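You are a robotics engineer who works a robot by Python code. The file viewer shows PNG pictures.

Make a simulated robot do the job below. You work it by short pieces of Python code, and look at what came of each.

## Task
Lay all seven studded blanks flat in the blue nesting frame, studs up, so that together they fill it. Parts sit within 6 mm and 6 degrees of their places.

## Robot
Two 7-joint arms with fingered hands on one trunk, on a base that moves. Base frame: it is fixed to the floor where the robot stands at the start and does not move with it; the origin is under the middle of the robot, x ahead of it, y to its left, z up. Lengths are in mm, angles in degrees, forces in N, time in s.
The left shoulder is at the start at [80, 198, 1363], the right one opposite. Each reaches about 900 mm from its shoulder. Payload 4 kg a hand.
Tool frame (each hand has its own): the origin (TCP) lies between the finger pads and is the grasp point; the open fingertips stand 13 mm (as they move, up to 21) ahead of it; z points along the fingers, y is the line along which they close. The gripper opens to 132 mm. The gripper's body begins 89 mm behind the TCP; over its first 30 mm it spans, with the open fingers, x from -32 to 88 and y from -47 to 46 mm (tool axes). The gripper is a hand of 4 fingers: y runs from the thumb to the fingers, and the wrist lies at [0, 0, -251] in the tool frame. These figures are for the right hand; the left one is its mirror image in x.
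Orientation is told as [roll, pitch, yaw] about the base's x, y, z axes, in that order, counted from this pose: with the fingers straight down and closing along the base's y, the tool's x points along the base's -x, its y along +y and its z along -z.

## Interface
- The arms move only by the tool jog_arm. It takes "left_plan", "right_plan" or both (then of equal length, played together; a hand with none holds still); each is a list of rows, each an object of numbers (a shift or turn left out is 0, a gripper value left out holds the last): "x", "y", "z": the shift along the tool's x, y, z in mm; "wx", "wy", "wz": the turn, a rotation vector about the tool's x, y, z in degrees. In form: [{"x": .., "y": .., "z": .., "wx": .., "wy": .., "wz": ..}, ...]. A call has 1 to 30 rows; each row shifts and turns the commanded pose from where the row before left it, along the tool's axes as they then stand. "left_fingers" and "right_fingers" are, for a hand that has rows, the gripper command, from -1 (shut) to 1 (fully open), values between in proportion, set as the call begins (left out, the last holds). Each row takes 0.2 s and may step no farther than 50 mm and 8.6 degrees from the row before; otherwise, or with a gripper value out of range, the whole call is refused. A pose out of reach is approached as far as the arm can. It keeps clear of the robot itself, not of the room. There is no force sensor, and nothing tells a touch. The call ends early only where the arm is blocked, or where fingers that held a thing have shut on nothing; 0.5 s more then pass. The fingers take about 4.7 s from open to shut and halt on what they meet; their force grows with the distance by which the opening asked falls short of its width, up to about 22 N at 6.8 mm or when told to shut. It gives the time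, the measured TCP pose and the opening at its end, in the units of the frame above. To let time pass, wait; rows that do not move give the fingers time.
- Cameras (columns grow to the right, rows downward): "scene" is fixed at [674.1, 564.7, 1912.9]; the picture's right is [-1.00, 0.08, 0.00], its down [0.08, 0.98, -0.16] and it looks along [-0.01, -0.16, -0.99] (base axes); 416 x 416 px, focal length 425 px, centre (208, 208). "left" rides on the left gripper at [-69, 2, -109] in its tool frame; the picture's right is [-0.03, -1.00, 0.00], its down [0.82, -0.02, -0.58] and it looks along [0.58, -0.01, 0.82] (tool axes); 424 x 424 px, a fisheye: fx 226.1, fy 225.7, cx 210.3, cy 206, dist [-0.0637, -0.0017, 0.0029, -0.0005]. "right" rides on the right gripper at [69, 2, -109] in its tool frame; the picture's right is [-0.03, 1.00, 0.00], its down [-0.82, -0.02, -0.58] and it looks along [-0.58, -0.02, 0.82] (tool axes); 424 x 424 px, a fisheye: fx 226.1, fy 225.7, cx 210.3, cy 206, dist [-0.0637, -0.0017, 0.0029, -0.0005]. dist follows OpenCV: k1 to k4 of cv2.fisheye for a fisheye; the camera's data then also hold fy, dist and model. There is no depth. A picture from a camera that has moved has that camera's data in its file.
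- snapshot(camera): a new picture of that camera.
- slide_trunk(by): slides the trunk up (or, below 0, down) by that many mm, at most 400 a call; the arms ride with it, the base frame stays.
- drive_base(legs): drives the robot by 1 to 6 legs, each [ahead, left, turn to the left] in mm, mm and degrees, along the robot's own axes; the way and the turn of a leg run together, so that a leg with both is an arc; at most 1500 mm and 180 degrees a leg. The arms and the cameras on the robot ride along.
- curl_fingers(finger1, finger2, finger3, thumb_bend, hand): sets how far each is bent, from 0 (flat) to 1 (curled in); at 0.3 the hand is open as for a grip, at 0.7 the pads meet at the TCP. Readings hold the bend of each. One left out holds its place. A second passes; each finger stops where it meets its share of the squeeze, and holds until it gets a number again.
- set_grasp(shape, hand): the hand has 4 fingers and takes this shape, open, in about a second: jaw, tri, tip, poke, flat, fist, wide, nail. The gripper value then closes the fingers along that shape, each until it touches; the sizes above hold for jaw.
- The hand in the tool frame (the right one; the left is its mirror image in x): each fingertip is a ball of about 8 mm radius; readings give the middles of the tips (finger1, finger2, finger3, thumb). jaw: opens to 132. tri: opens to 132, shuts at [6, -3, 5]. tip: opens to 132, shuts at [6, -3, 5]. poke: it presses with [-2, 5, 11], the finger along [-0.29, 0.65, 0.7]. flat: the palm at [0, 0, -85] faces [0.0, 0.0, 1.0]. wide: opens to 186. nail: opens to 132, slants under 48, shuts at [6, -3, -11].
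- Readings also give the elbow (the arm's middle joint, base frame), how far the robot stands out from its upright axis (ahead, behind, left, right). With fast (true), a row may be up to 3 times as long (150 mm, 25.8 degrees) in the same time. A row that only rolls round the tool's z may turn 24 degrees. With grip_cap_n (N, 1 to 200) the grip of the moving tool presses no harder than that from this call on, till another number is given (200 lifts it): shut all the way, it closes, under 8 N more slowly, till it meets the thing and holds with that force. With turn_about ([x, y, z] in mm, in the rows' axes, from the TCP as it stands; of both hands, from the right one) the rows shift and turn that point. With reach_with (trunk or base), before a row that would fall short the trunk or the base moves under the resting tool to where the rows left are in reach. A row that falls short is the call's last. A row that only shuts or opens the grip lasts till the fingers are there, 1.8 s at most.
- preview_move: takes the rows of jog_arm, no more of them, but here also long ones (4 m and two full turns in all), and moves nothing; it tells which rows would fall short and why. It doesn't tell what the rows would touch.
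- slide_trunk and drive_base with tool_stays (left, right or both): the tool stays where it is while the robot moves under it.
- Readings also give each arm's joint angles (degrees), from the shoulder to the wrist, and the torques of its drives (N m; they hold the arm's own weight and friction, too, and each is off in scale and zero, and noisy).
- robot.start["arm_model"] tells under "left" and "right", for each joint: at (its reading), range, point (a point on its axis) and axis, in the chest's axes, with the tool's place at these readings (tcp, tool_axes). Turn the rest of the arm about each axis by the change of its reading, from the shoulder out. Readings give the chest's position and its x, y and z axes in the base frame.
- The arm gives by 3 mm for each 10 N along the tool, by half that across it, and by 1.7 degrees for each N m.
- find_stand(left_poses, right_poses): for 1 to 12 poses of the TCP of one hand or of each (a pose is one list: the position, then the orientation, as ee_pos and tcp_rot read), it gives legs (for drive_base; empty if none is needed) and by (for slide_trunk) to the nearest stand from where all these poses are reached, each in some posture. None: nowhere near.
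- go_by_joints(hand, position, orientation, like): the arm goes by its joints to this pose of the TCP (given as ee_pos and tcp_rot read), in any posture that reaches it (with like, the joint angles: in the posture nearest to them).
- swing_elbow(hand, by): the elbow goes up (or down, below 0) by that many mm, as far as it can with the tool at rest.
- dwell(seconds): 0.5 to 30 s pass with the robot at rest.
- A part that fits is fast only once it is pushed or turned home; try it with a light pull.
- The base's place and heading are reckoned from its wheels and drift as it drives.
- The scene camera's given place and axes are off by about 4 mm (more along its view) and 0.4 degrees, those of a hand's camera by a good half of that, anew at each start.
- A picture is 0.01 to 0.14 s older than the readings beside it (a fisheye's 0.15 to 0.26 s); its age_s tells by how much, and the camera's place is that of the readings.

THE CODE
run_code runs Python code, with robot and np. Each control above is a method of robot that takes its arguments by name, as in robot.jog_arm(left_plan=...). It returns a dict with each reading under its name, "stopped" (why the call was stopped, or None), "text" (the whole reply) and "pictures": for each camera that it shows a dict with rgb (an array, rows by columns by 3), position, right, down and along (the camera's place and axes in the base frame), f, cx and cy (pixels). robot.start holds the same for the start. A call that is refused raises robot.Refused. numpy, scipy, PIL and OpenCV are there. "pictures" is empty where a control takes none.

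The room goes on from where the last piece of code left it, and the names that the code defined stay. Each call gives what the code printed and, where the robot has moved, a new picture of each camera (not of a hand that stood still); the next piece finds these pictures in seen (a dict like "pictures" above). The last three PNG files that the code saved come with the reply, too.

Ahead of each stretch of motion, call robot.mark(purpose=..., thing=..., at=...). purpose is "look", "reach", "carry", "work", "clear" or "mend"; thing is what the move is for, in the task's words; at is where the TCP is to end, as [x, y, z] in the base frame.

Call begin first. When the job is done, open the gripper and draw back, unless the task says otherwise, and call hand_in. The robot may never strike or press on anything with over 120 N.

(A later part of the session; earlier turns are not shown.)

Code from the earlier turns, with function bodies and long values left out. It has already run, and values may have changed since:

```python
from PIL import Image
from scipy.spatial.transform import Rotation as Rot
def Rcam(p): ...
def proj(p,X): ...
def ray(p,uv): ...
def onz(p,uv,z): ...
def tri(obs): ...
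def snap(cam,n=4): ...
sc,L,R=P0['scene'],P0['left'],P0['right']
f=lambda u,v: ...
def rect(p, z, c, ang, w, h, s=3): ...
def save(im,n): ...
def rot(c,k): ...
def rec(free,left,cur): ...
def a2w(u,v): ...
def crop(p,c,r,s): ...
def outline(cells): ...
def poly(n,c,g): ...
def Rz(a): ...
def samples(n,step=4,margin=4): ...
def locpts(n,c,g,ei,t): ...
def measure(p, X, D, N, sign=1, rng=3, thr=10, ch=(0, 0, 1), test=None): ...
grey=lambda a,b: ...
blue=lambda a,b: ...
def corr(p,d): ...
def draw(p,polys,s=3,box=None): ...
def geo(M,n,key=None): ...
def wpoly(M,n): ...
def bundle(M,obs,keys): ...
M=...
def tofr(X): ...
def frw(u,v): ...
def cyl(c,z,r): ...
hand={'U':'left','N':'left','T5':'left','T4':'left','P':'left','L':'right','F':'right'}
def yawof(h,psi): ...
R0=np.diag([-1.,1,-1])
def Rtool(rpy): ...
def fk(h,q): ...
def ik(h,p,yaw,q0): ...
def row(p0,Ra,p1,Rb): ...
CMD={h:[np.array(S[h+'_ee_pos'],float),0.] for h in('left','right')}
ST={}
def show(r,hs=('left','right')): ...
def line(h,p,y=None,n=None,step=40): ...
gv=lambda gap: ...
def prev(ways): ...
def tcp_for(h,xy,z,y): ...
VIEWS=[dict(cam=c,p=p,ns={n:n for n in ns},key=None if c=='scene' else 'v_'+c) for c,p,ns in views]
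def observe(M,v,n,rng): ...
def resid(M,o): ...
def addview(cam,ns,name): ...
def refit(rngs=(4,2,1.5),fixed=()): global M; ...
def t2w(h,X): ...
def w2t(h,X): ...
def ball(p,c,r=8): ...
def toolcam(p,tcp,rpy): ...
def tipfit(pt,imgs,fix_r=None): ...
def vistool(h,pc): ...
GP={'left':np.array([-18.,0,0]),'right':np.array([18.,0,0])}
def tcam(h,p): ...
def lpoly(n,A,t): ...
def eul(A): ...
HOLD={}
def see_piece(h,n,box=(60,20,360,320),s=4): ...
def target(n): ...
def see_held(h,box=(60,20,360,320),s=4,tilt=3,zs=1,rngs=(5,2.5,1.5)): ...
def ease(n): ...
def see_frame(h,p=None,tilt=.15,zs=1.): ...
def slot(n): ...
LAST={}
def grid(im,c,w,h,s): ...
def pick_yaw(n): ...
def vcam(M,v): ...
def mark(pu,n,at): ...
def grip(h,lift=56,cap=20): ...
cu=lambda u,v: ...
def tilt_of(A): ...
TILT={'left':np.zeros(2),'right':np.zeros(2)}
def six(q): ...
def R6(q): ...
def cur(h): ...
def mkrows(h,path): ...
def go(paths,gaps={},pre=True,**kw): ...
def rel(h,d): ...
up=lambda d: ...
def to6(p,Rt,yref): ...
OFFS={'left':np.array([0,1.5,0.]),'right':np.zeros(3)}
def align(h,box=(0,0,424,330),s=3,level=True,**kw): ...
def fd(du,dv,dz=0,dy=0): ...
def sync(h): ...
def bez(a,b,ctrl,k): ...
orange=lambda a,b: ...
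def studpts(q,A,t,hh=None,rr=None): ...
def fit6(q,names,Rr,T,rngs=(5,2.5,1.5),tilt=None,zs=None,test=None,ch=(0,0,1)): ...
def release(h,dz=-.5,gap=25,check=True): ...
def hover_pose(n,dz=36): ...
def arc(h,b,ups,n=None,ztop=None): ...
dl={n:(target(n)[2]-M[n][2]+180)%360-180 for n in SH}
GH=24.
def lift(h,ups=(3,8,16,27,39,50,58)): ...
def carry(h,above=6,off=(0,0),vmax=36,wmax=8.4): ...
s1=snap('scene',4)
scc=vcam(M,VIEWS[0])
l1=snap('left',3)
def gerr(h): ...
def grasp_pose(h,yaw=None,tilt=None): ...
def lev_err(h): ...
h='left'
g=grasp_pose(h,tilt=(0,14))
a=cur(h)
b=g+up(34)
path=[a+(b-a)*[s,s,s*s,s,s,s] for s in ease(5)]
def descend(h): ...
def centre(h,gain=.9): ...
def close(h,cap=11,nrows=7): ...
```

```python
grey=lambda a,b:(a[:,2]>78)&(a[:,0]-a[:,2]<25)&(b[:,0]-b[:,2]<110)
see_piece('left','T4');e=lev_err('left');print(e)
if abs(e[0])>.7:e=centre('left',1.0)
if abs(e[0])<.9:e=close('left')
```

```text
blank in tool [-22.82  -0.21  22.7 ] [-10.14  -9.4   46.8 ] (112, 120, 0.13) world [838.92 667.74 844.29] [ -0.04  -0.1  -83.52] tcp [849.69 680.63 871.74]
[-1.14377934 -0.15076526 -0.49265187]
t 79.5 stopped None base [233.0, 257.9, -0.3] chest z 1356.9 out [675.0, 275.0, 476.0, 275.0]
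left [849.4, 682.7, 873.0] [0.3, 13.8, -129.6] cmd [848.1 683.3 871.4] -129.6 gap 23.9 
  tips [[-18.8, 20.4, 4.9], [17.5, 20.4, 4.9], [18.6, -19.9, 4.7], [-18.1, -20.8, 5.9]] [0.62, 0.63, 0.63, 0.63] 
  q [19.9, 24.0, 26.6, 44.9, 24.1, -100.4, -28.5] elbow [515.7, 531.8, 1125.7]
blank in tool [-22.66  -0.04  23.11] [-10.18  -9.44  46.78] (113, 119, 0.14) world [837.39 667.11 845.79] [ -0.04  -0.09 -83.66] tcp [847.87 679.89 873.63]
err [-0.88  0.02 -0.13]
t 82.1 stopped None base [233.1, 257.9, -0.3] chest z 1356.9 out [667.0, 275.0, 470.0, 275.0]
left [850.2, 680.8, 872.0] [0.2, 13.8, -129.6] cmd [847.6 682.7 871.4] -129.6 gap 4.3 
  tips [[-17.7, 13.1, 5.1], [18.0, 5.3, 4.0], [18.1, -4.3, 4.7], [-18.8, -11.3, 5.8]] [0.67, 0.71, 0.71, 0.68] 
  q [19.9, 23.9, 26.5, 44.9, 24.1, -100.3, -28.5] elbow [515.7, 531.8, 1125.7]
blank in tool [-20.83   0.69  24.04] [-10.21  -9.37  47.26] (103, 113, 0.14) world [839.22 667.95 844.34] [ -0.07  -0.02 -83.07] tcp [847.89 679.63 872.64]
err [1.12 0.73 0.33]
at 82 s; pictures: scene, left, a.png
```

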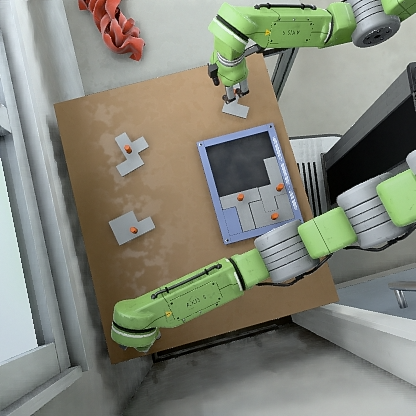

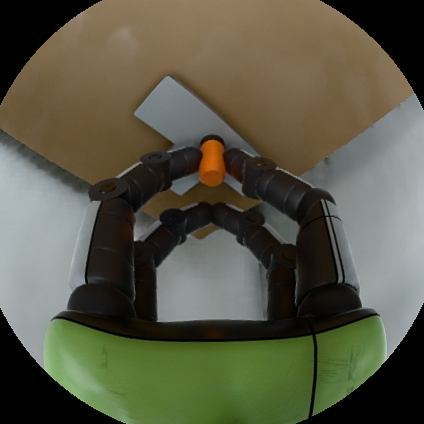

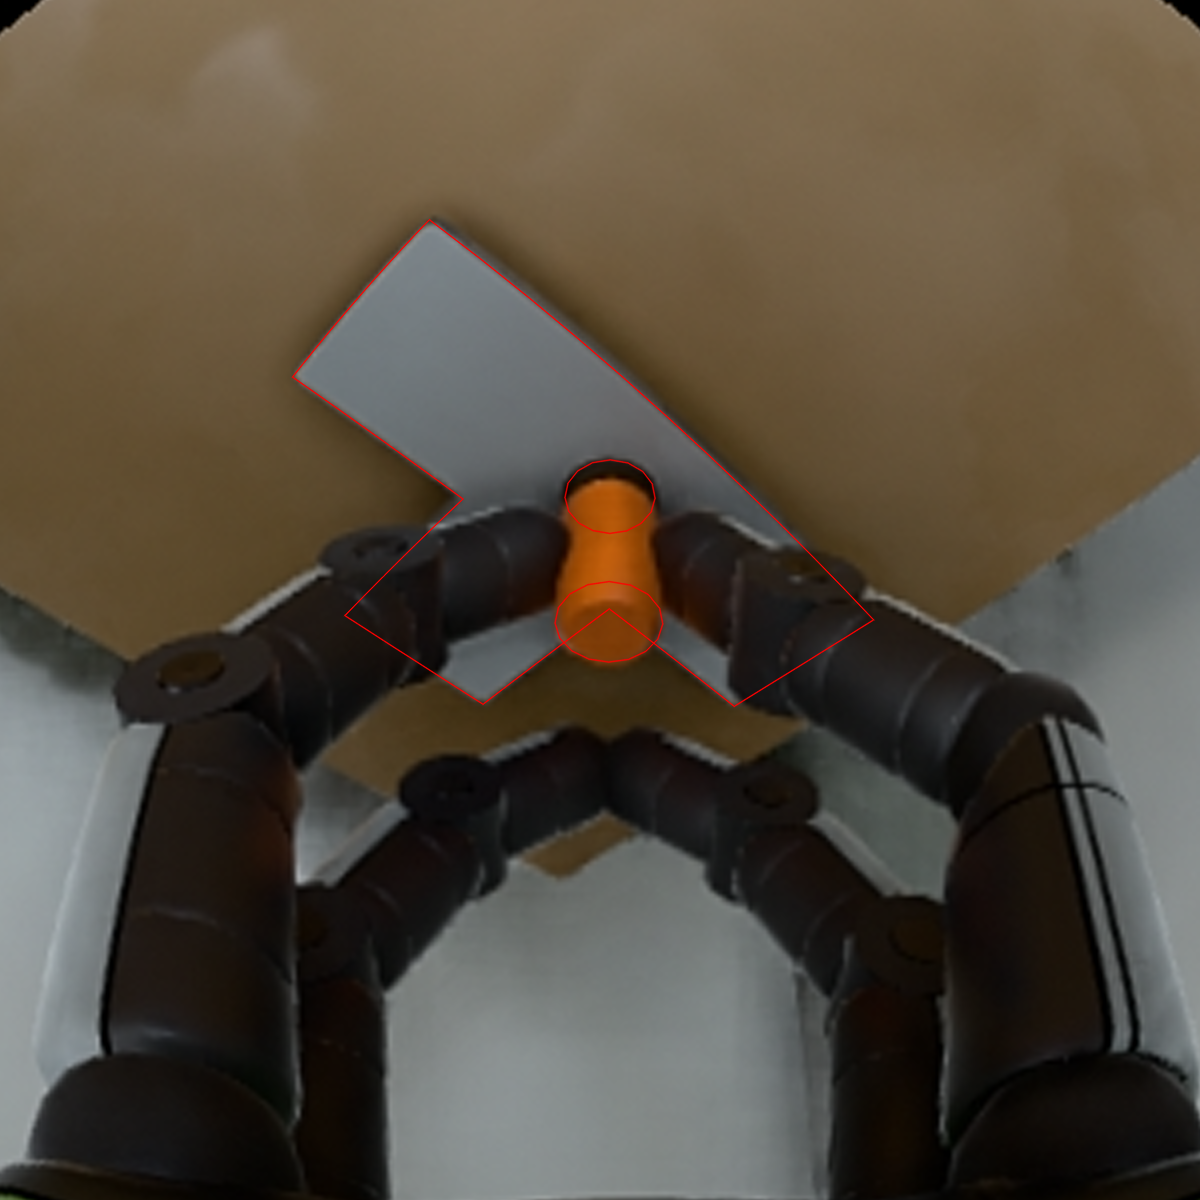

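```python
lift('left',(3,7,12));print(lev_err('left'))
```

```text
t 83.1 stopped None base [233.1, 257.9, -0.3] chest z 1356.9 out [667.0, 275.0, 469.0, 275.0]
left [850.0, 679.8, 885.2] [0.2, 13.8, -129.7] cmd [847.6 682.7 883.4] -129.6 gap 4.3 
  tips [[-17.7, 13.1, 5.1], [18.0, 5.3, 4.0], [18.1, -4.3, 4.7], [-18.8, -11.3, 5.8]] [0.67, 0.71, 0.71, 0.68] 
  q [19.8, 23.1, 28.5, 45.8, 25.3, -103.0, -27.5] elbow [522.1, 530.5, 1126.1]
held [-22.23  -0.28  23.02] [-13.13  -9.17  46.74] (66, 93, 0.25)
droop [  2.54 -15.79]
[ 0.16755248  0.53076008 -0.29301142]
at 83 s; pictures: scene, left, a.png
```

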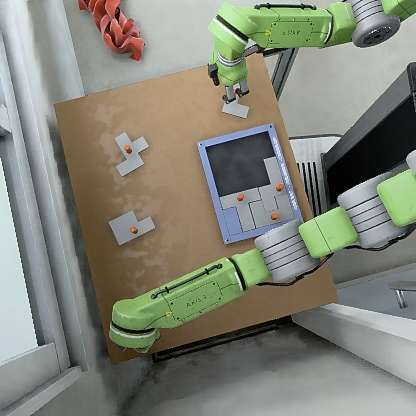

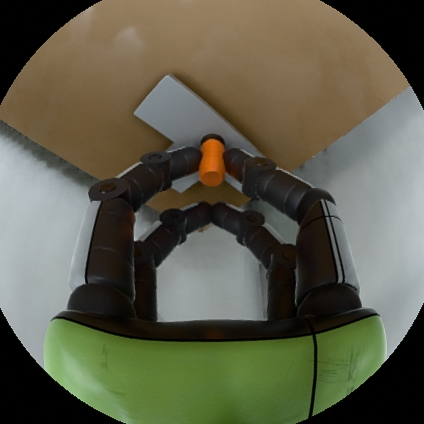

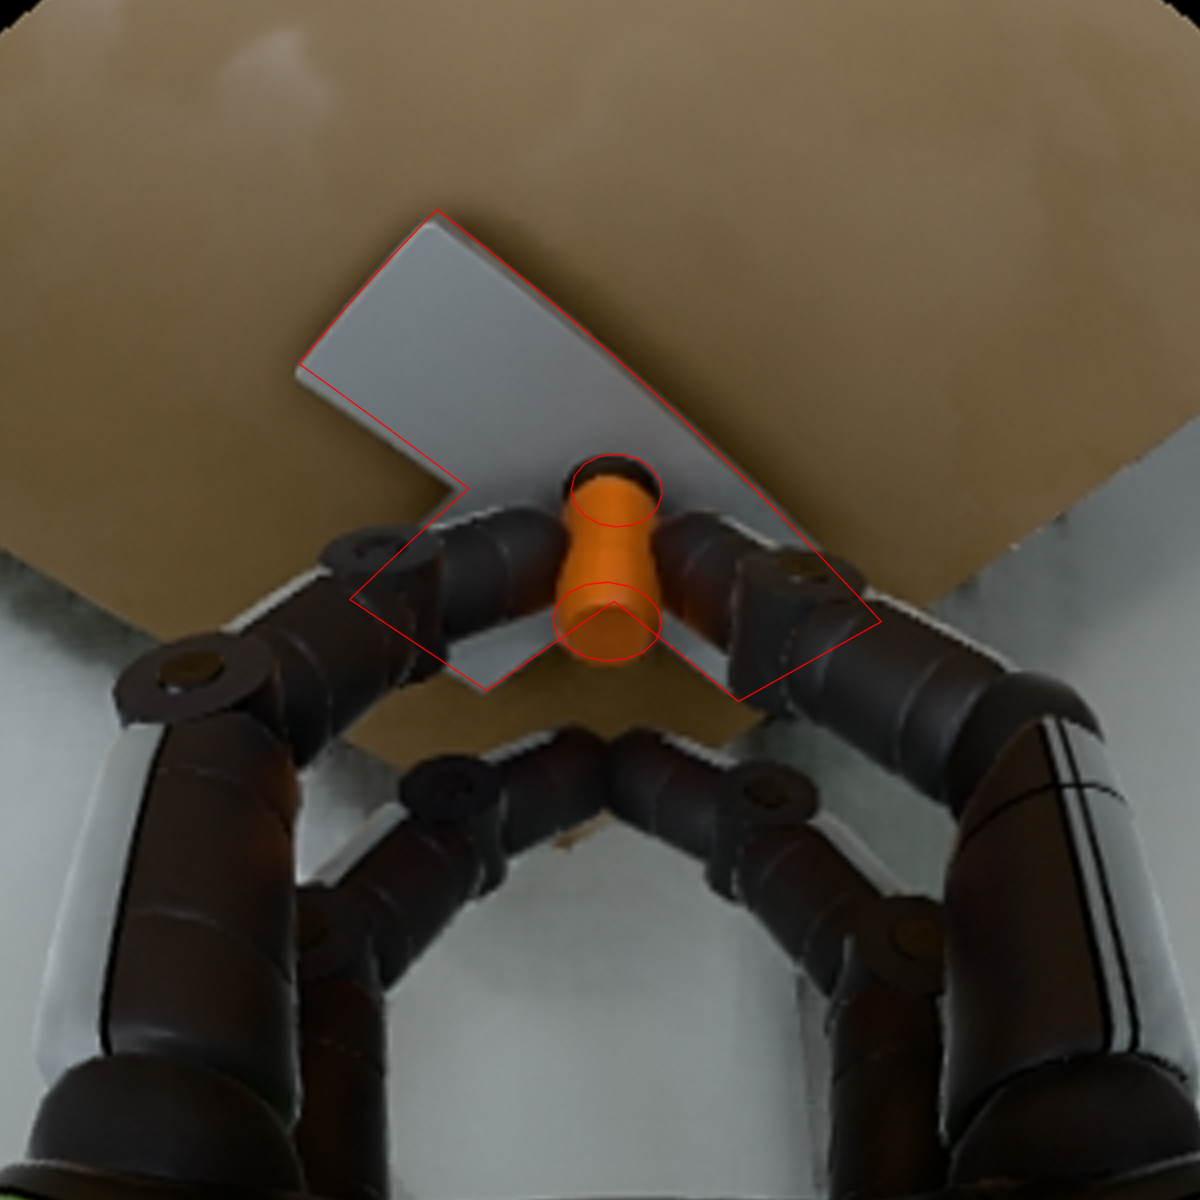

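```python
HOLD['left']=('T4',R0@Rot.from_euler('xyz',[-11.5,-9.3,47.2],degrees=True).as_matrix(),np.array([-21.3,.5,23.7]))
see_held('left',tilt=3,zs=.5,rngs=(2.5,1.5,1.5));print(tilt_of(HOLD['left'][1]),lev_err('left'))
def carry(h,above=6,off=(0,0),vmax=38,wmax=8.4,ztop=None):
    n,A,t=HOLD[h];T=target(n);Rt=Rz(T[2])@A.T
    b=to6(np.r_[T[:2],M['zf'][0]+above]-Rt@t+OFFS[h],Rt,CMD[h][1]+dl[n])+fd(*off);a=cur(h);dz=43
    k=int(np.ceil(1.33*max(np.linalg.norm((b-a)[:2])/vmax,abs(b[3]-a[3])/wmax)))
    path=[a+(b+up(dz)-a)*s for s in ease(k)]
    for i,q in enumerate(path):q[2]=a[2]+(b[2]+dz-a[2])*np.sin(min(1,(i+1)/6)*np.pi/2)
    path[-2]-=up(1.5);path[-1]-=up(6)
    path+=[b+up((dz-6)*s) for s in(.66,.3,.08,0)]
    for i in range(0,len(path),30):go({h:path[i:i+30]})
carry('left',off=(1.5,0));G=align('left',zs=.5,rngs=(3,2,1.5))
```

```text
held [-21.56   0.54  23.63] [-12.23 -10.71  47.42] (82, 89, 0.13)
[  0.57387813 -16.1951126 ] [1.09899071 0.71991717 0.12493004]
t 88.2 stopped None base [233.0, 257.9, -0.3] chest z 1354.8 out [412.0, 275.0, 306.0, 275.0]
left [594.8, 330.7, 887.5] [0.5, 16.3, 144.3] cmd [592.5 332.8 885.5] -215.89 gap 4.2 
  tips [[-17.7, 13.1, 5.1], [18.0, 5.3, 4.0], [18.1, -4.3, 4.7], [-18.8, -11.3, 5.8]] [0.67, 0.71, 0.71, 0.68] 
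  q [-19.8, -40.6, 45.1, 104.8, 43.0, -114.9, -67.0] elbow [257.8, 477.3, 1061.7]
held [-21.6    0.58  23.46] [-12.91 -10.85  47.54] (113, 115, 0.07)
frame world [547.27 334.5  851.98] [ -0.12  -0.07 -79.52] (238, 248, 0.13) tcp [593.5  330.41 888.26]
OFF slot u,v,z [2.75 0.25 7.81] tilt/yaw [-0.03  0.77  0.2 ]
goal [ 591.67  335.79  885.64 -216.01   -1.08   16.77]
at 88 s; pictures: scene, left, a.png
```

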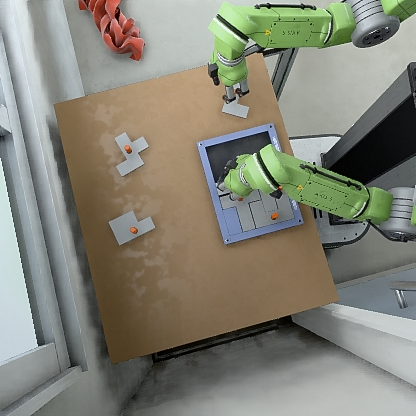

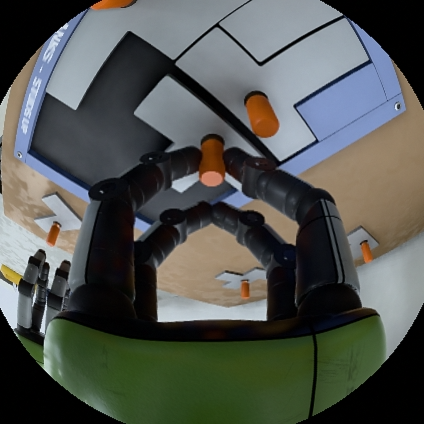

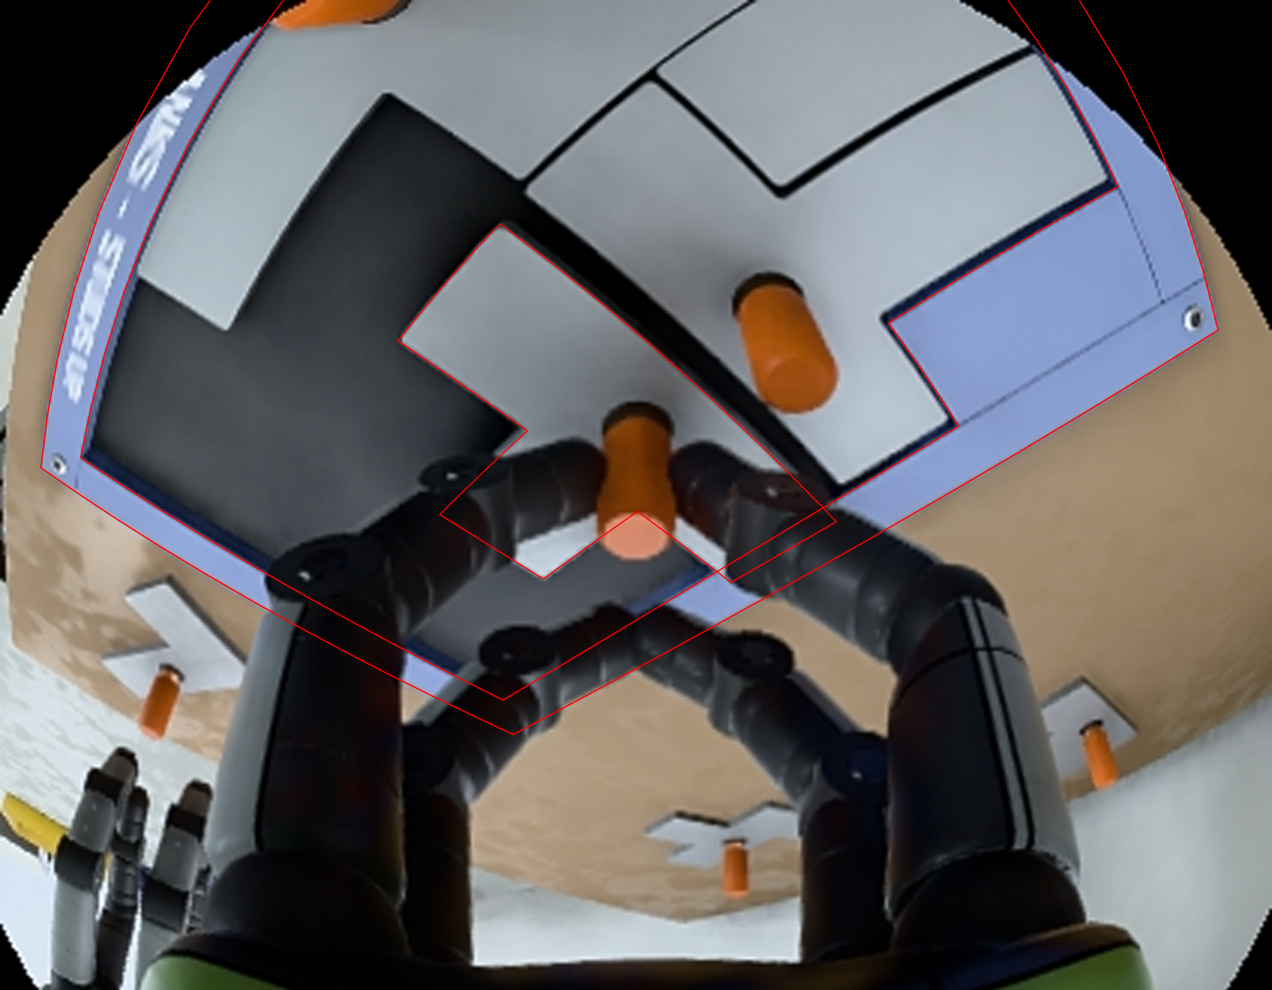

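```python
g=G+fd(1.0,-.9,0)
go({'left':[g+up(-d) for d in(1.2,3.2,6,8.3)]});G=align('left',zs=.5,rngs=(3,2,1.5),level=False)
```

```text
t 89.5 stopped None base [233.1, 257.9, -0.3] chest z 1354.8 out [412.0, 275.0, 302.0, 275.0]
left [594.7, 333.5, 878.5] [1.2, 16.7, 144.1] cmd [591.  334.6 877.3] -216.01 gap 4.3 
  tips [[-17.7, 13.1, 5.1], [18.0, 5.3, 4.0], [18.1, -4.3, 4.7], [-18.3, -11.0, 4.9]] [0.67, 0.71, 0.71, 0.68] 
  q [-18.5, -40.6, 43.6, 104.9, 43.1, -112.7, -69.7] elbow [251.8, 477.4, 1059.9]
held [-21.62   0.48  23.42] [-12.93 -10.97  47.51] (115, 116, 0.07)
frame world [545.81 334.43 851.18] [ -0.11  -0.08 -79.67] (240, 252, 0.13) tcp [591.28 333.07 879.85]
OFF slot u,v,z [0.06 0.11 0.11] tilt/yaw [-0.27 -0.04 -0.3 ]
goal [ 590.89  334.75  877.34 -215.71   -1.08   16.77]
at 89 s; pictures: scene, left, a.png
```

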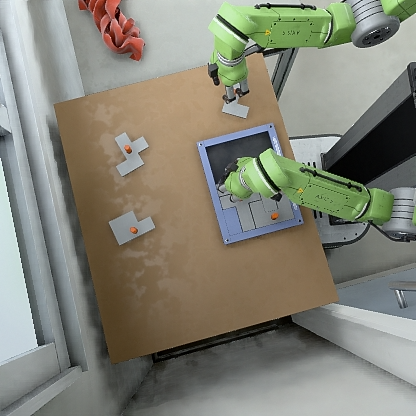

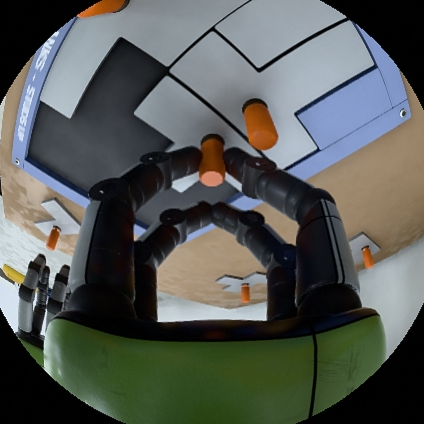

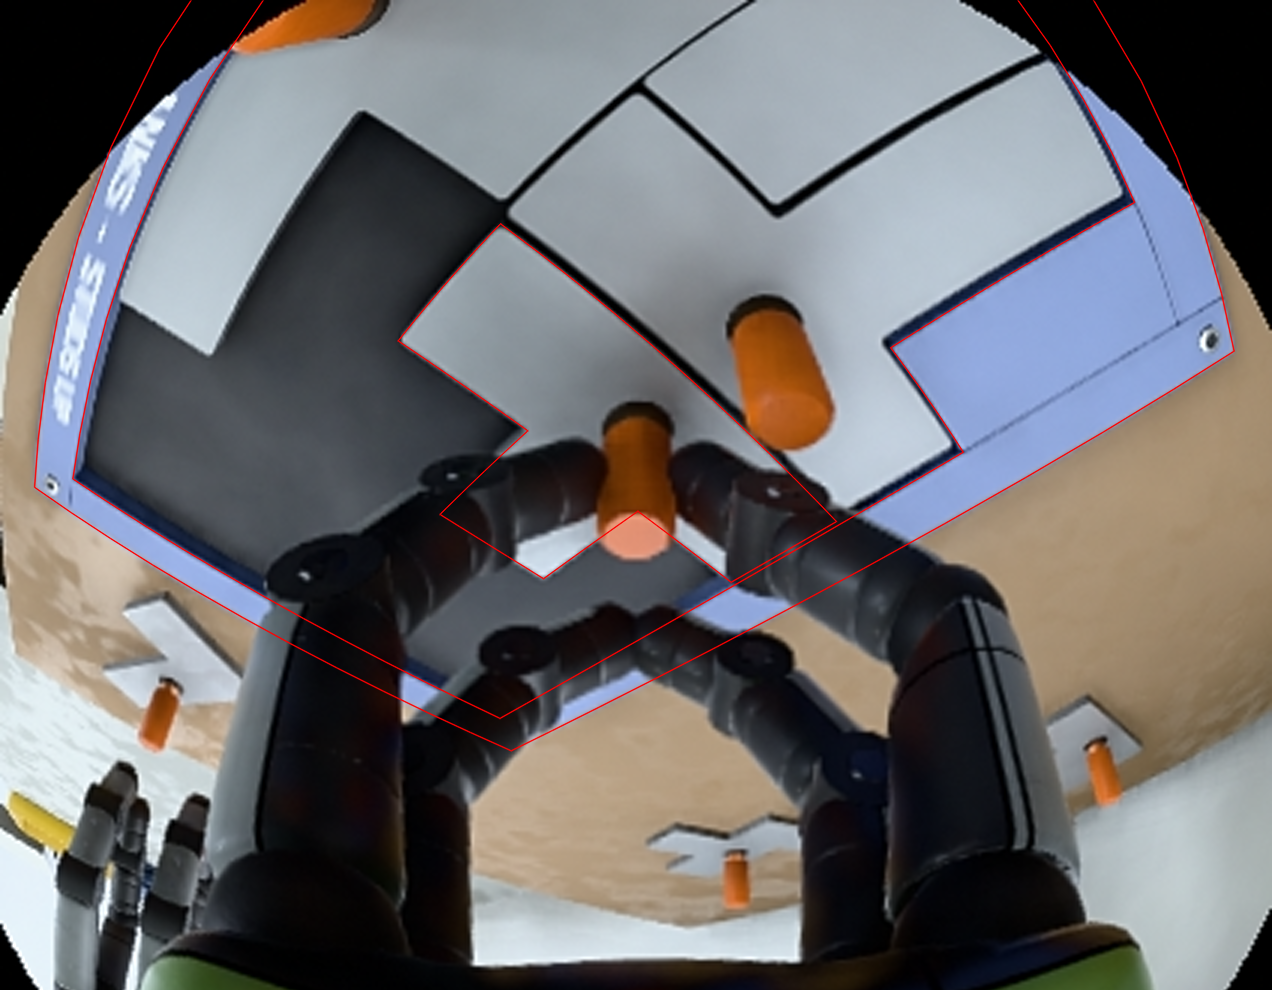

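```python
a=cur('left');go({'left':[a+fd(-1.1,-.1,-.8,.2),a+fd(-1.1,-.1,-1.9,.2)]})
release('left',dz=0)
assert np.abs(LAST['ang'][:2]).max()<2
def hover_pose(n,dz=34,ry=0):
    h=hand[n];q=np.r_[0,0,0,pick_yaw(n),0,ry];q[:3]=np.r_[M[n][:2],M['zp'][0]+GH-5+dz]-R6(q)@(GP[h]+[0,0,5])+OFFS[h];return q
b=hover_pose('P',ry=10);mark('reach','P',b-up(34));print('wrist',tofr(b[:3]+R6(b)@[0,0,-251]))
save(np.array(Image.open('a.png')),'b.png')
go({'left':arc('left',b,[9,24,40],ztop=926)});A,t=see_piece('left','P');print(lev_err('left'))
```

```text
t 90.1 stopped None base [233.1, 257.9, -0.3] chest z 1354.8 out [411.0, 275.0, 302.0, 275.0]
left [594.2, 333.8, 877.9] [1.2, 16.8, 144.6] cmd [590.7 335.7 875.4] -215.81 gap 4.4 
  tips [[-17.7, 13.1, 5.1], [18.0, 5.3, 4.0], [18.1, -4.3, 4.7], [-18.3, -11.0, 4.9]] [0.67, 0.71, 0.71, 0.68] 
  q [-18.4, -40.8, 43.5, 105.1, 42.8, -112.5, -69.5] elbow [250.5, 475.2, 1065.1]
t 92.0 stopped None base [233.1, 257.9, -0.3] chest z 1354.8 out [412.0, 275.0, 302.0, 275.0]
left [593.9, 333.4, 877.5] [1.2, 16.7, 144.6] cmd [590.7 335.7 875.4] -215.81 gap 24.6 
  tips [[-17.6, 20.9, 4.9], [17.8, 19.6, 5.1], [18.2, -19.5, 4.9], [-17.8, -20.5, 5.4]] [0.62, 0.63, 0.63, 0.63] 
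  q [-18.4, -40.6, 43.4, 104.8, 42.7, -112.3, -69.6] elbow [253.3, 472.5, 1059.8]
held [-21.33   0.82  22.21] [-13.42 -11.08  47.17] (118, 120, 0.15)
frame world [547.49 335.28 851.7 ] [ -0.18  -0.05 -79.62] (271, 281, 0.12) tcp [592.56 335.01 877.93]
OFF slot u,v,z [-0.82 -0.51 -1.02] tilt/yaw [-0.35  0.55 -0.12]
goal [ 591.33  335.02  875.44 -215.69   -1.08   16.77]
wrist [-32.00188834 292.37619294]
t 96.0 stopped None base [233.1, 257.9, -0.3] chest z 1361.8 out [686.0, 275.0, 275.0, 275.0]
left [859.1, 445.8, 907.1] [0.2, 9.8, -131.3] cmd [857.7 447.8 904. ] -131.25 gap 24.8 
  tips [[-17.6, 20.9, 4.9], [17.8, 19.6, 5.1], [18.2, -19.5, 4.9], [-17.8, -20.5, 5.4]] [0.62, 0.63, 0.63, 0.63] 
  q [-4.6, 16.9, 41.3, 41.0, 29.7, -113.7, -0.1] elbow [526.0, 437.3, 1141.7]
blank in tool [-25.44  -3.25  59.02] [-8.86 -4.26 63.65] (148, 149, 0.1) world [847.09 434.56 844.25] [ -0.01  -0.02 -67.85] tcp [859.3  443.84 906.75]
[ 1.30152821 -3.20227373 35.60909627]
at 96 s; pictures: scene, left, b.png, a.png
```

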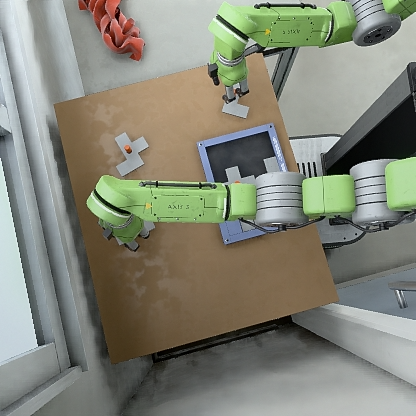

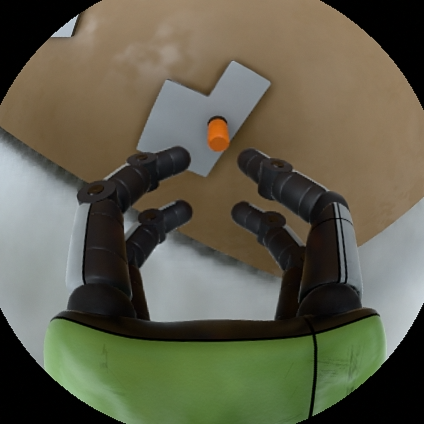

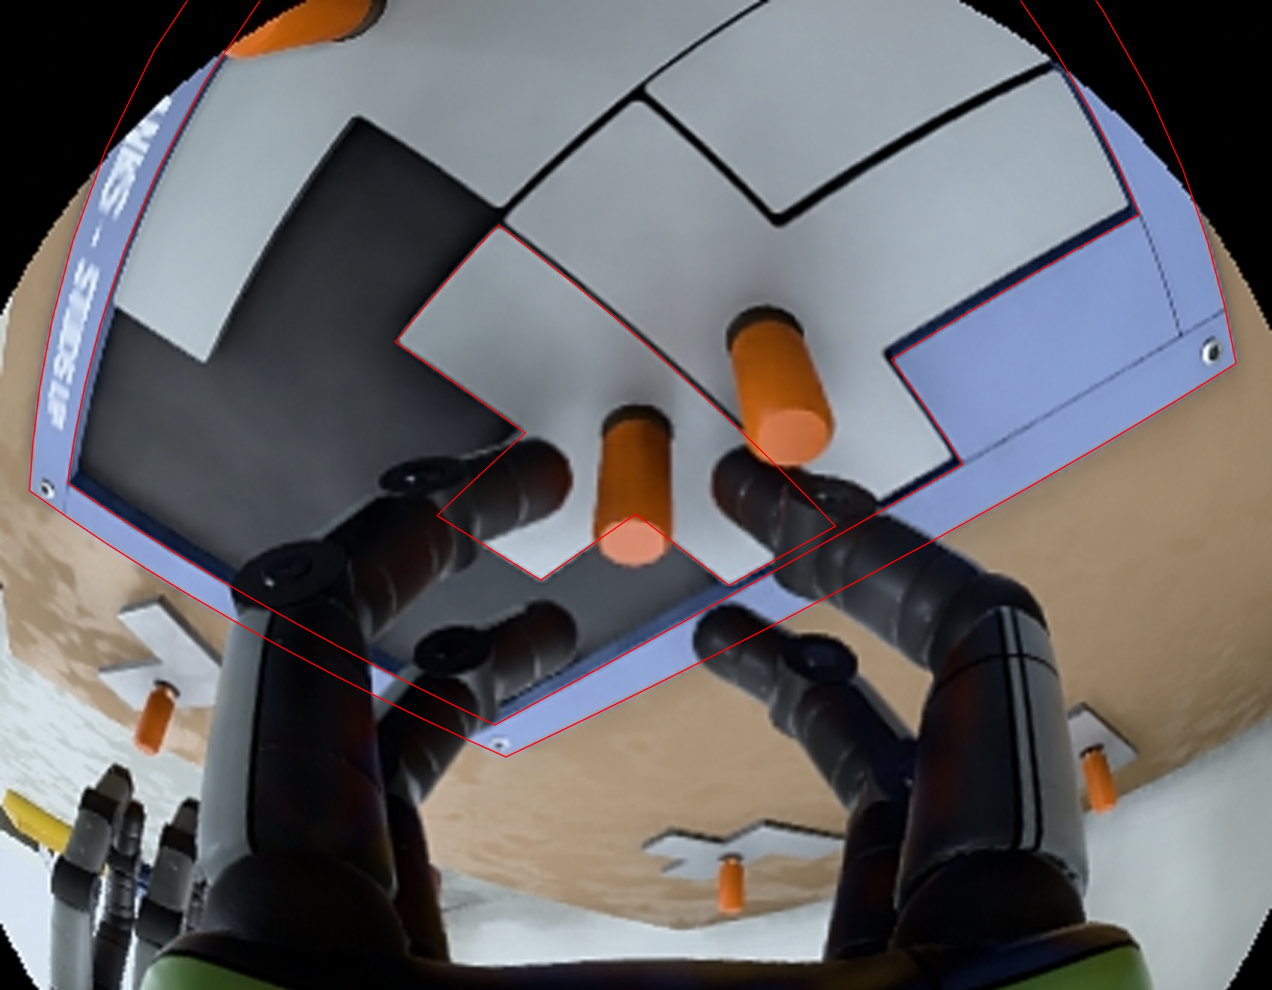

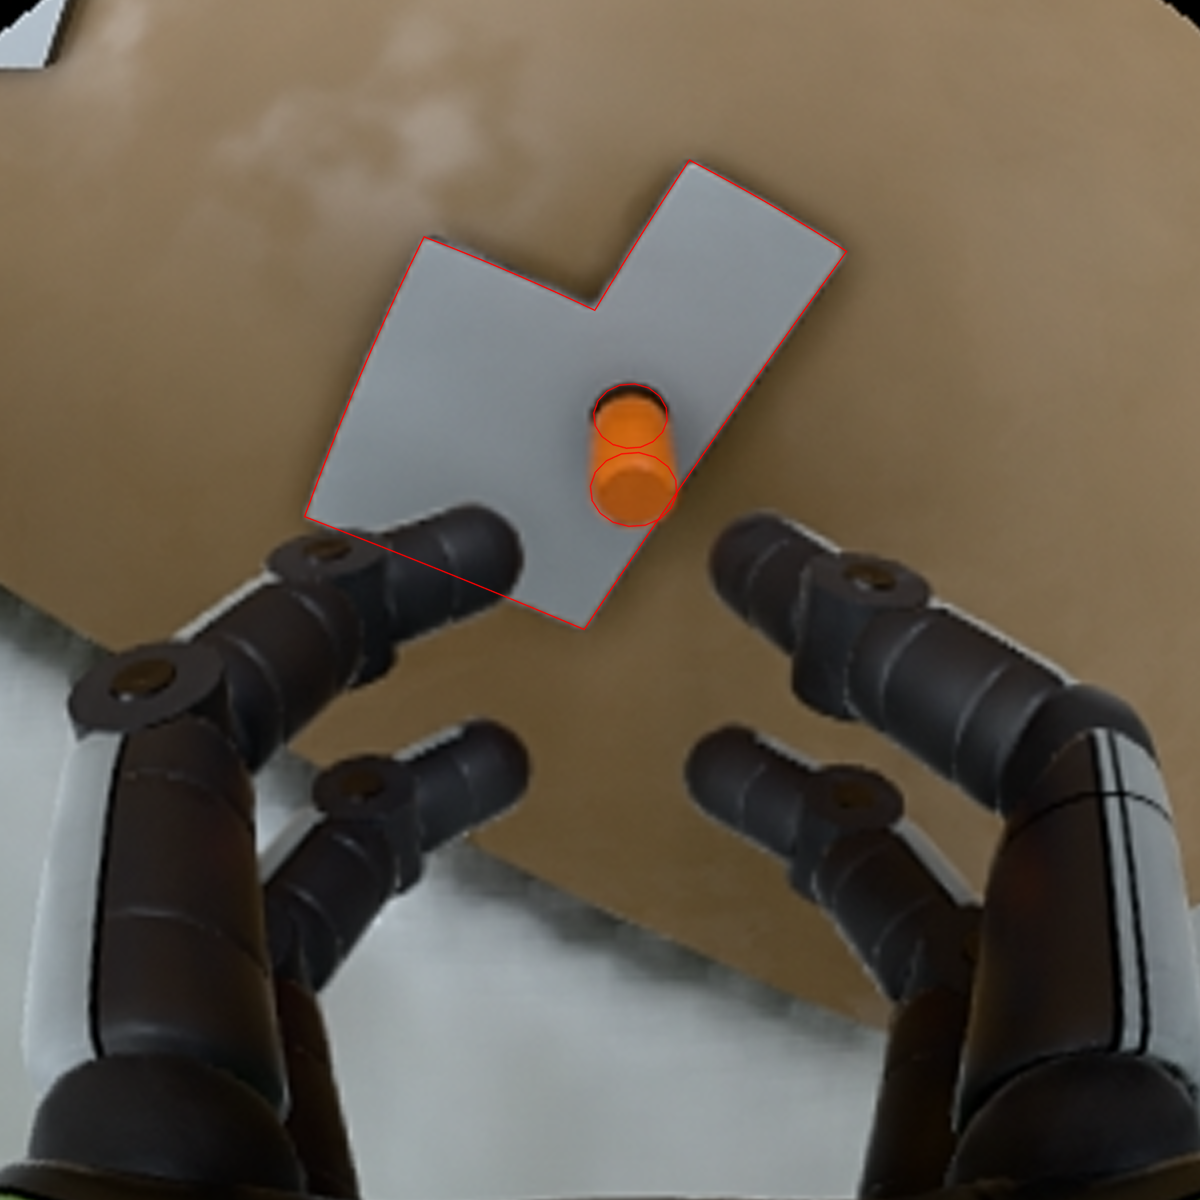

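```python
def close(h,cap=11,nrows=7,gain=.5):
    c=cur(h);c[:3]+=Rtool([0,0,c[3]])@(lev_err(h)*[gain,.5,0])
    go({h:[c]*nrows},{h:0},grip_cap_n=cap);see_piece(h,HOLD[h][0]);e=lev_err(h);print('err',e.round(2));return e
e=descend('left')
if abs(e[0])<1.0:e=close('left')
```

```text
t 97.1 stopped None base [233.1, 257.9, -0.3] chest z 1361.8 out [684.0, 275.0, 275.0, 275.0]
left [858.0, 449.4, 869.9] [0.2, 9.9, -131.3] cmd [856.1 450.9 868.4] -131.25 gap 24.8 
  tips [[-17.6, 20.9, 4.9], [17.8, 19.6, 5.1], [18.2, -19.5, 4.9], [-17.8, -20.5, 5.4]] [0.62, 0.63, 0.63, 0.63] 
  q [-4.3, 17.9, 36.4, 39.9, 26.2, -106.7, -3.4] elbow [521.1, 437.3, 1133.9]
blank in tool [-20.99   0.01  24.61] [-8.89 -4.16 63.6 ] (138, 138, 0.15) world [845.74 434.2  842.19] [ -0.03  -0.01 -68.01] tcp [856.53 446.69 870.01]
err [-0.29  0.1   0.95]
t 100.4 stopped None base [233.0, 257.9, -0.3] chest z 1361.8 out [677.0, 275.0, 275.0, 275.0]
left [858.8, 450.2, 868.3] [0.2, 10.0, -131.3] cmd [856.1 450.8 868.4] -131.25 gap 7.4 
  tips [[-17.5, 12.6, 5.3], [17.4, 6.4, 4.0], [18.3, -4.8, 4.2], [-18.8, -12.1, 4.5]] [0.67, 0.71, 0.71, 0.67] 
  q [-4.3, 17.8, 36.3, 40.0, 26.1, -106.5, -3.5] elbow [521.1, 437.3, 1133.9]
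blank in tool [-21.     0.26  21.65] [-9.02 -4.17 63.73] (134, 138, 0.15) world [847.63 435.27 845.21] [ -0.07   0.01 -67.82] tcp [858.54 448.27 870.14]
err [-0.77  0.35 -1.96]
at 100 s; pictures: scene, left, a.png
```

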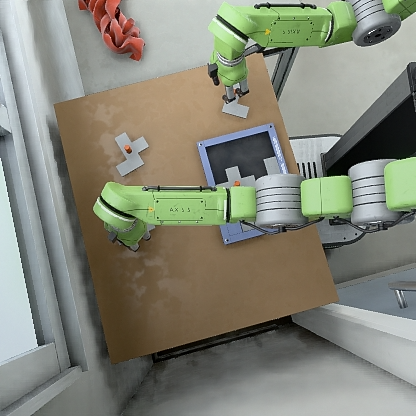

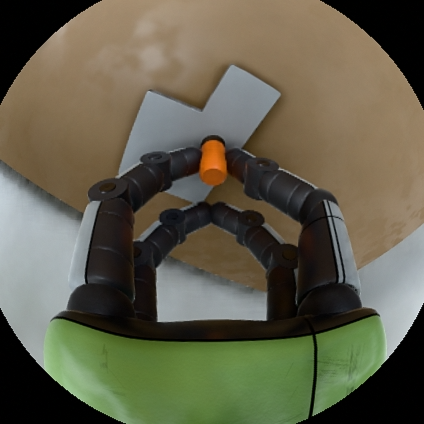

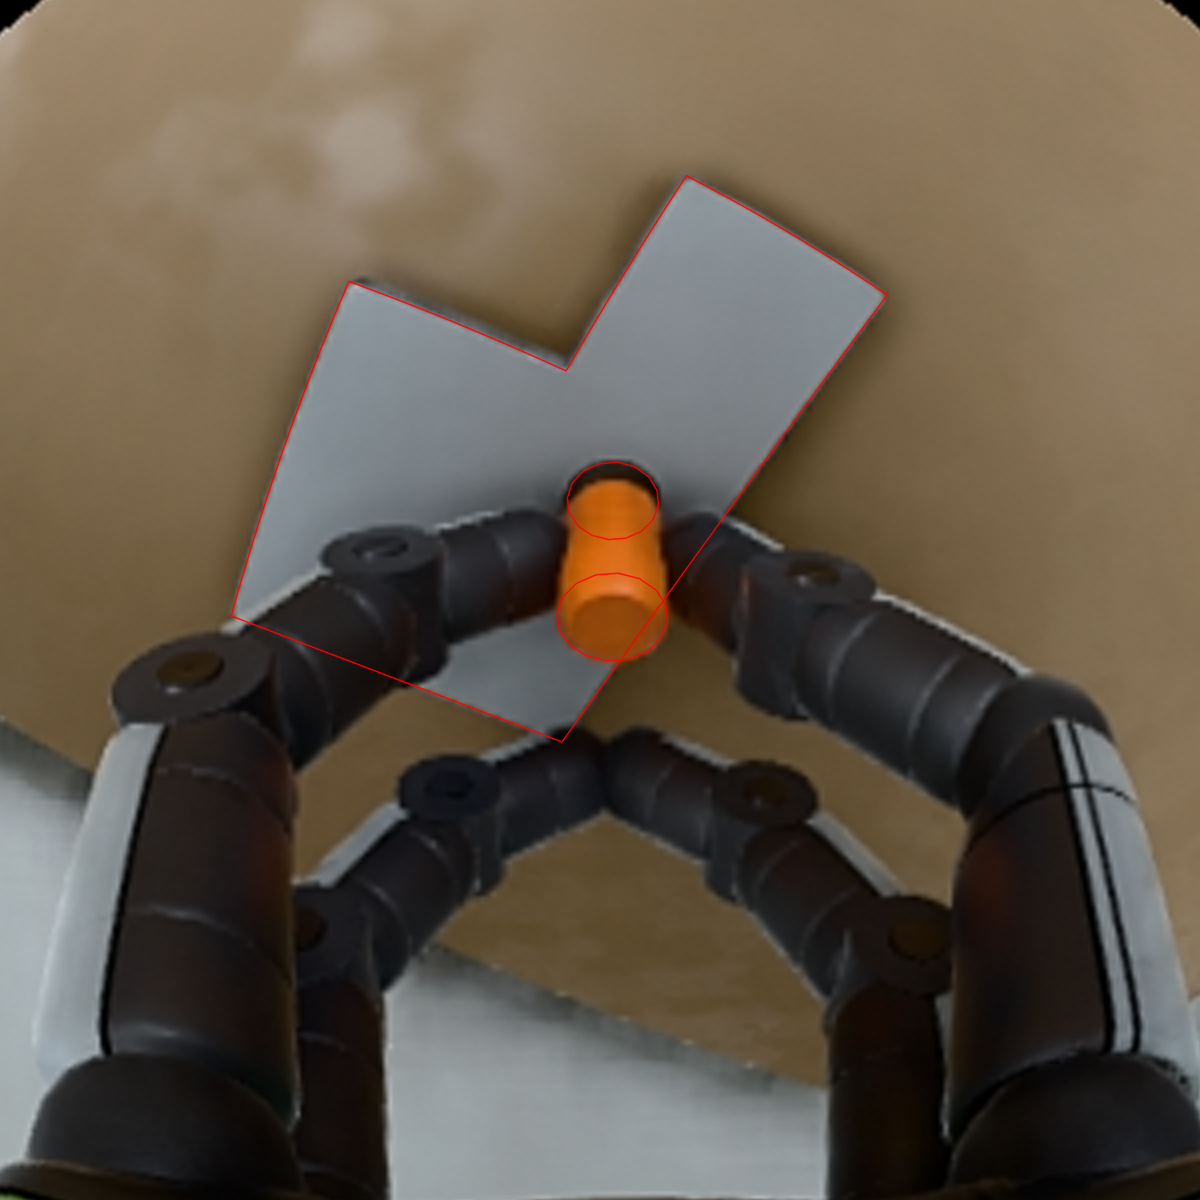

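```python
def lift(h,ups=(3,7,12)):
    n=HOLD[h][0];a=cur(h);mark('carry',n,tcp_for(h,target(n),a[2]+6,a[3]+dl[n]))
    go({h:[a+up(d) for d in ups]});see_held(h,tilt=5,zs=.5,rngs=(3,2.5,1.5,1.5));e=lev_err(h);print('droop',(tilt_of(HOLD[h][1])+TILT[h]).round(2),'err',e.round(2));return e
e=lift('left');save(np.array(Image.open('a.png')),'b.png')
if abs(e[0]+.77)<.5:
    carry('left',off=(-1.2,-.5));G=align('left',zs=.5,rngs=(3,2,1.5))
```

```text
t 101.4 stopped None base [233.0, 257.9, -0.3] chest z 1361.8 out [677.0, 275.0, 275.0, 275.0]
left [858.0, 449.1, 881.6] [0.2, 10.0, -131.3] cmd [856.1 450.8 880.4] -131.25 gap 7.3 
  tips [[-17.5, 12.6, 5.3], [17.4, 6.4, 4.0], [18.3, -4.8, 4.2], [-18.8, -12.1, 4.5]] [0.67, 0.71, 0.71, 0.67] 
  q [-4.2, 17.1, 38.3, 40.5, 27.2, -108.9, -2.5] elbow [519.8, 439.1, 1136.3]
held [-21.1   -0.33  21.71] [-10.24  -1.89  62.94] (124, 126, 0.15)
droop [3.02 0.02] err [-0.85  0.65 -1.86]
t 106.1 stopped None base [233.0, 257.9, -0.3] chest z 1358.4 out [460.0, 275.0, 299.0, 275.0]
left [639.0, 267.1, 883.4] [3.2, 10.0, 127.9] cmd [636.4 269.3 881.8] -232.39 gap 7.2 
  tips [[-17.5, 12.6, 5.3], [17.4, 6.4, 4.0], [18.3, -4.8, 4.2], [-18.8, -12.1, 4.5]] [0.67, 0.71, 0.71, 0.67] 
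  q [-25.0, -23.3, 49.7, 82.2, 51.9, -125.9, -71.1] elbow [347.7, 436.7, 1069.1]
held [-21.2   -0.5   21.84] [-11.31  -1.96  62.61] (131, 133, 0.16)
frame world [547.89 334.11 851.25] [ -0.07   0.01 -79.71] (174, 178, 0.14) tcp [638.74 267.98 885.06]
OFF slot u,v,z [-1.56  0.98  8.74] tilt/yaw [-0.05  1.02 -0.18]
goal [ 635.7   268.03  882.1  -232.2    -3.42   10.9 ]
at 106 s; pictures: scene, left, b.png, a.png
```

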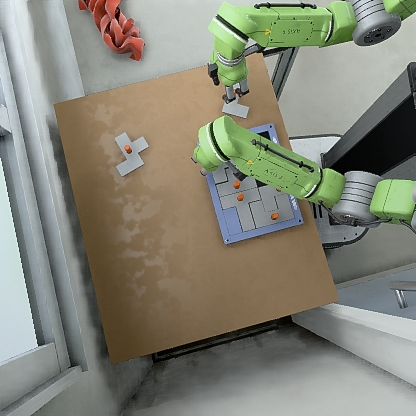

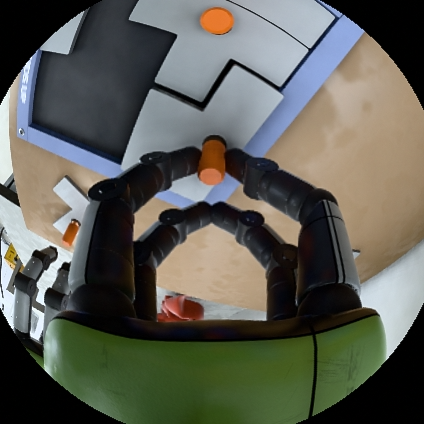

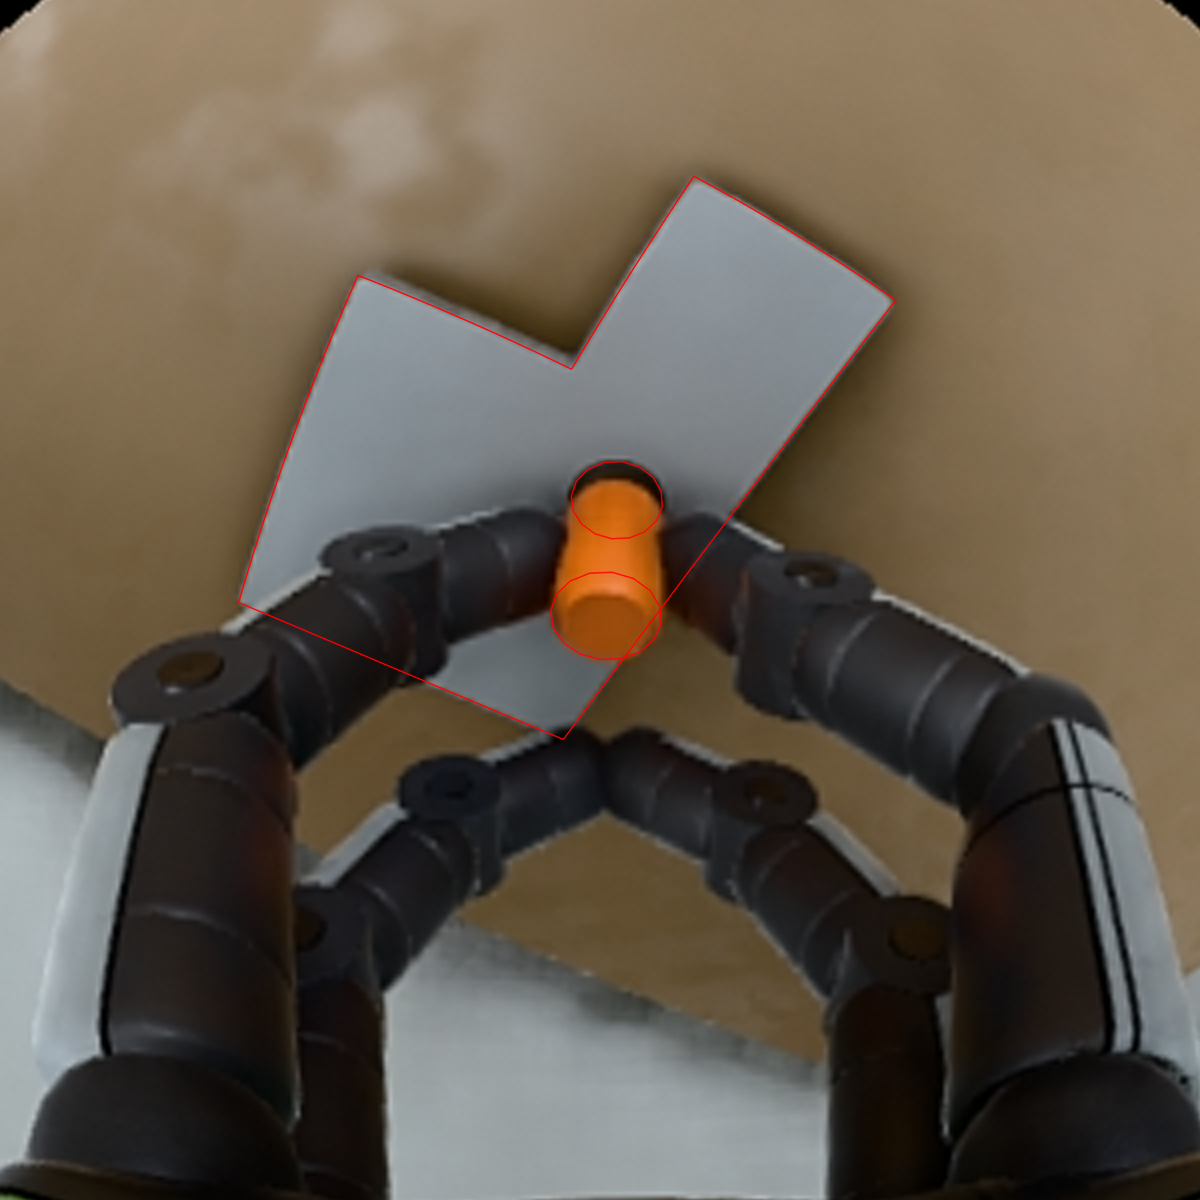

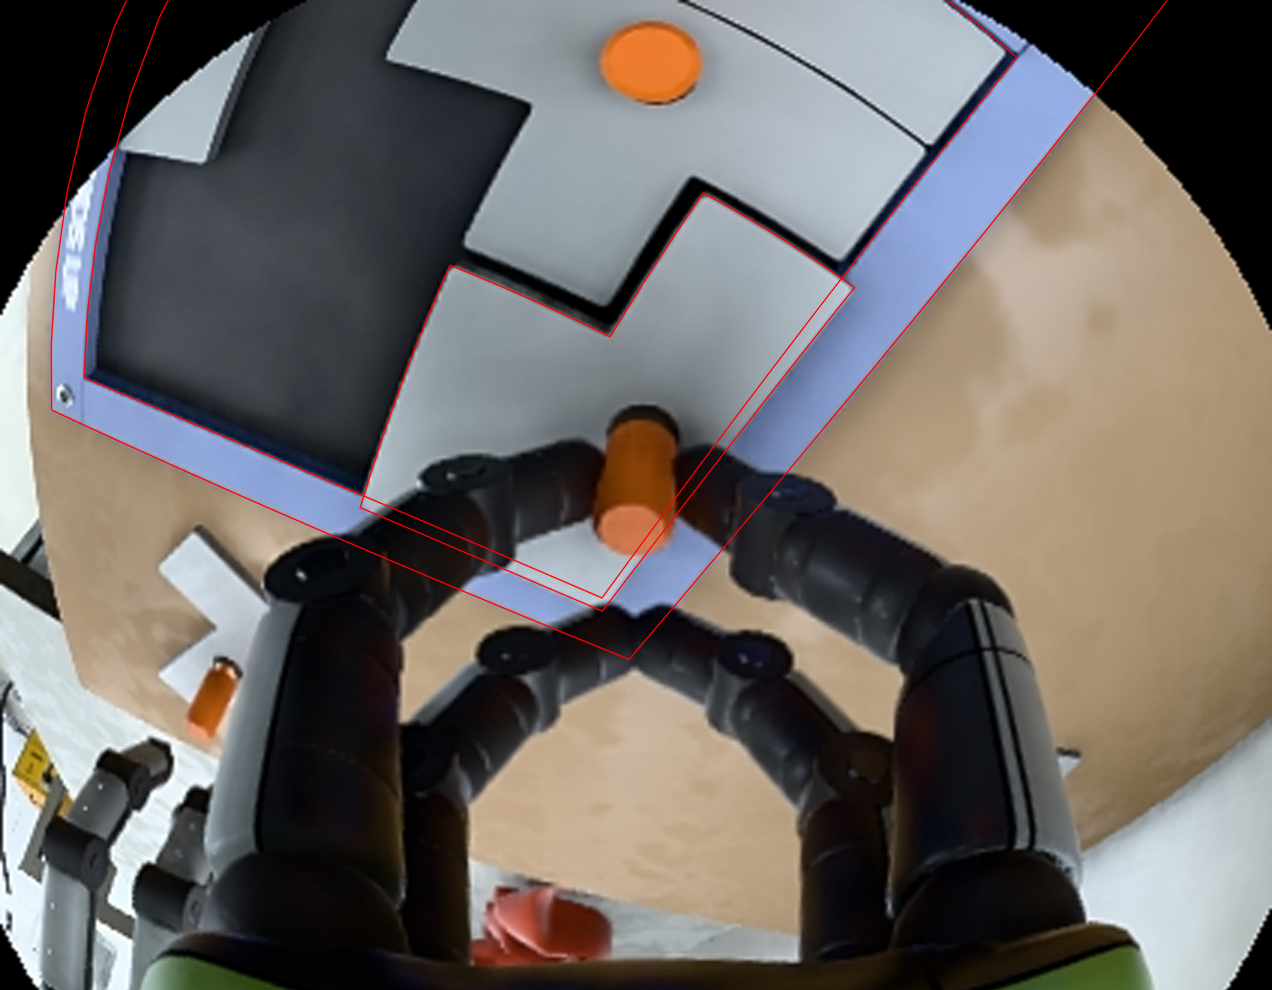

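```python
g=G+fd(-.5,-.5,-3.5)
go({'left':[g,g,g]});G=align('left',zs=.5,rngs=(3,2,1.5),level=False)
```

```text
t 106.8 stopped None base [233.0, 257.9, -0.3] chest z 1358.4 out [457.0, 275.0, 299.0, 275.0]
left [637.5, 267.2, 880.4] [3.6, 11.1, 128.0] cmd [635.1 268.4 878.6] -232.2 gap 7.2 
  tips [[-17.5, 12.6, 5.3], [17.4, 6.4, 4.0], [18.3, -4.8, 4.2], [-18.8, -12.1, 4.5]] [0.67, 0.71, 0.71, 0.67] 
  q [-24.8, -24.0, 48.8, 83.3, 51.5, -123.9, -72.5] elbow [347.7, 436.4, 1066.7]
held [-20.91  -0.38  22.07] [-10.64  -1.73  62.68] (133, 135, 0.16)
frame world [546.18 335.82 850.57] [ -0.07   0.01 -79.75] (171, 173, 0.15) tcp [635.76 268.57 881.41]
OFF slot u,v,z [ 0.11 -0.31  5.28] tilt/yaw [ 0.31 -0.79 -0.07]
goal [ 635.42  268.61  878.6  -232.13   -3.42   10.9 ]
at 107 s; pictures: scene, left, a.png
```

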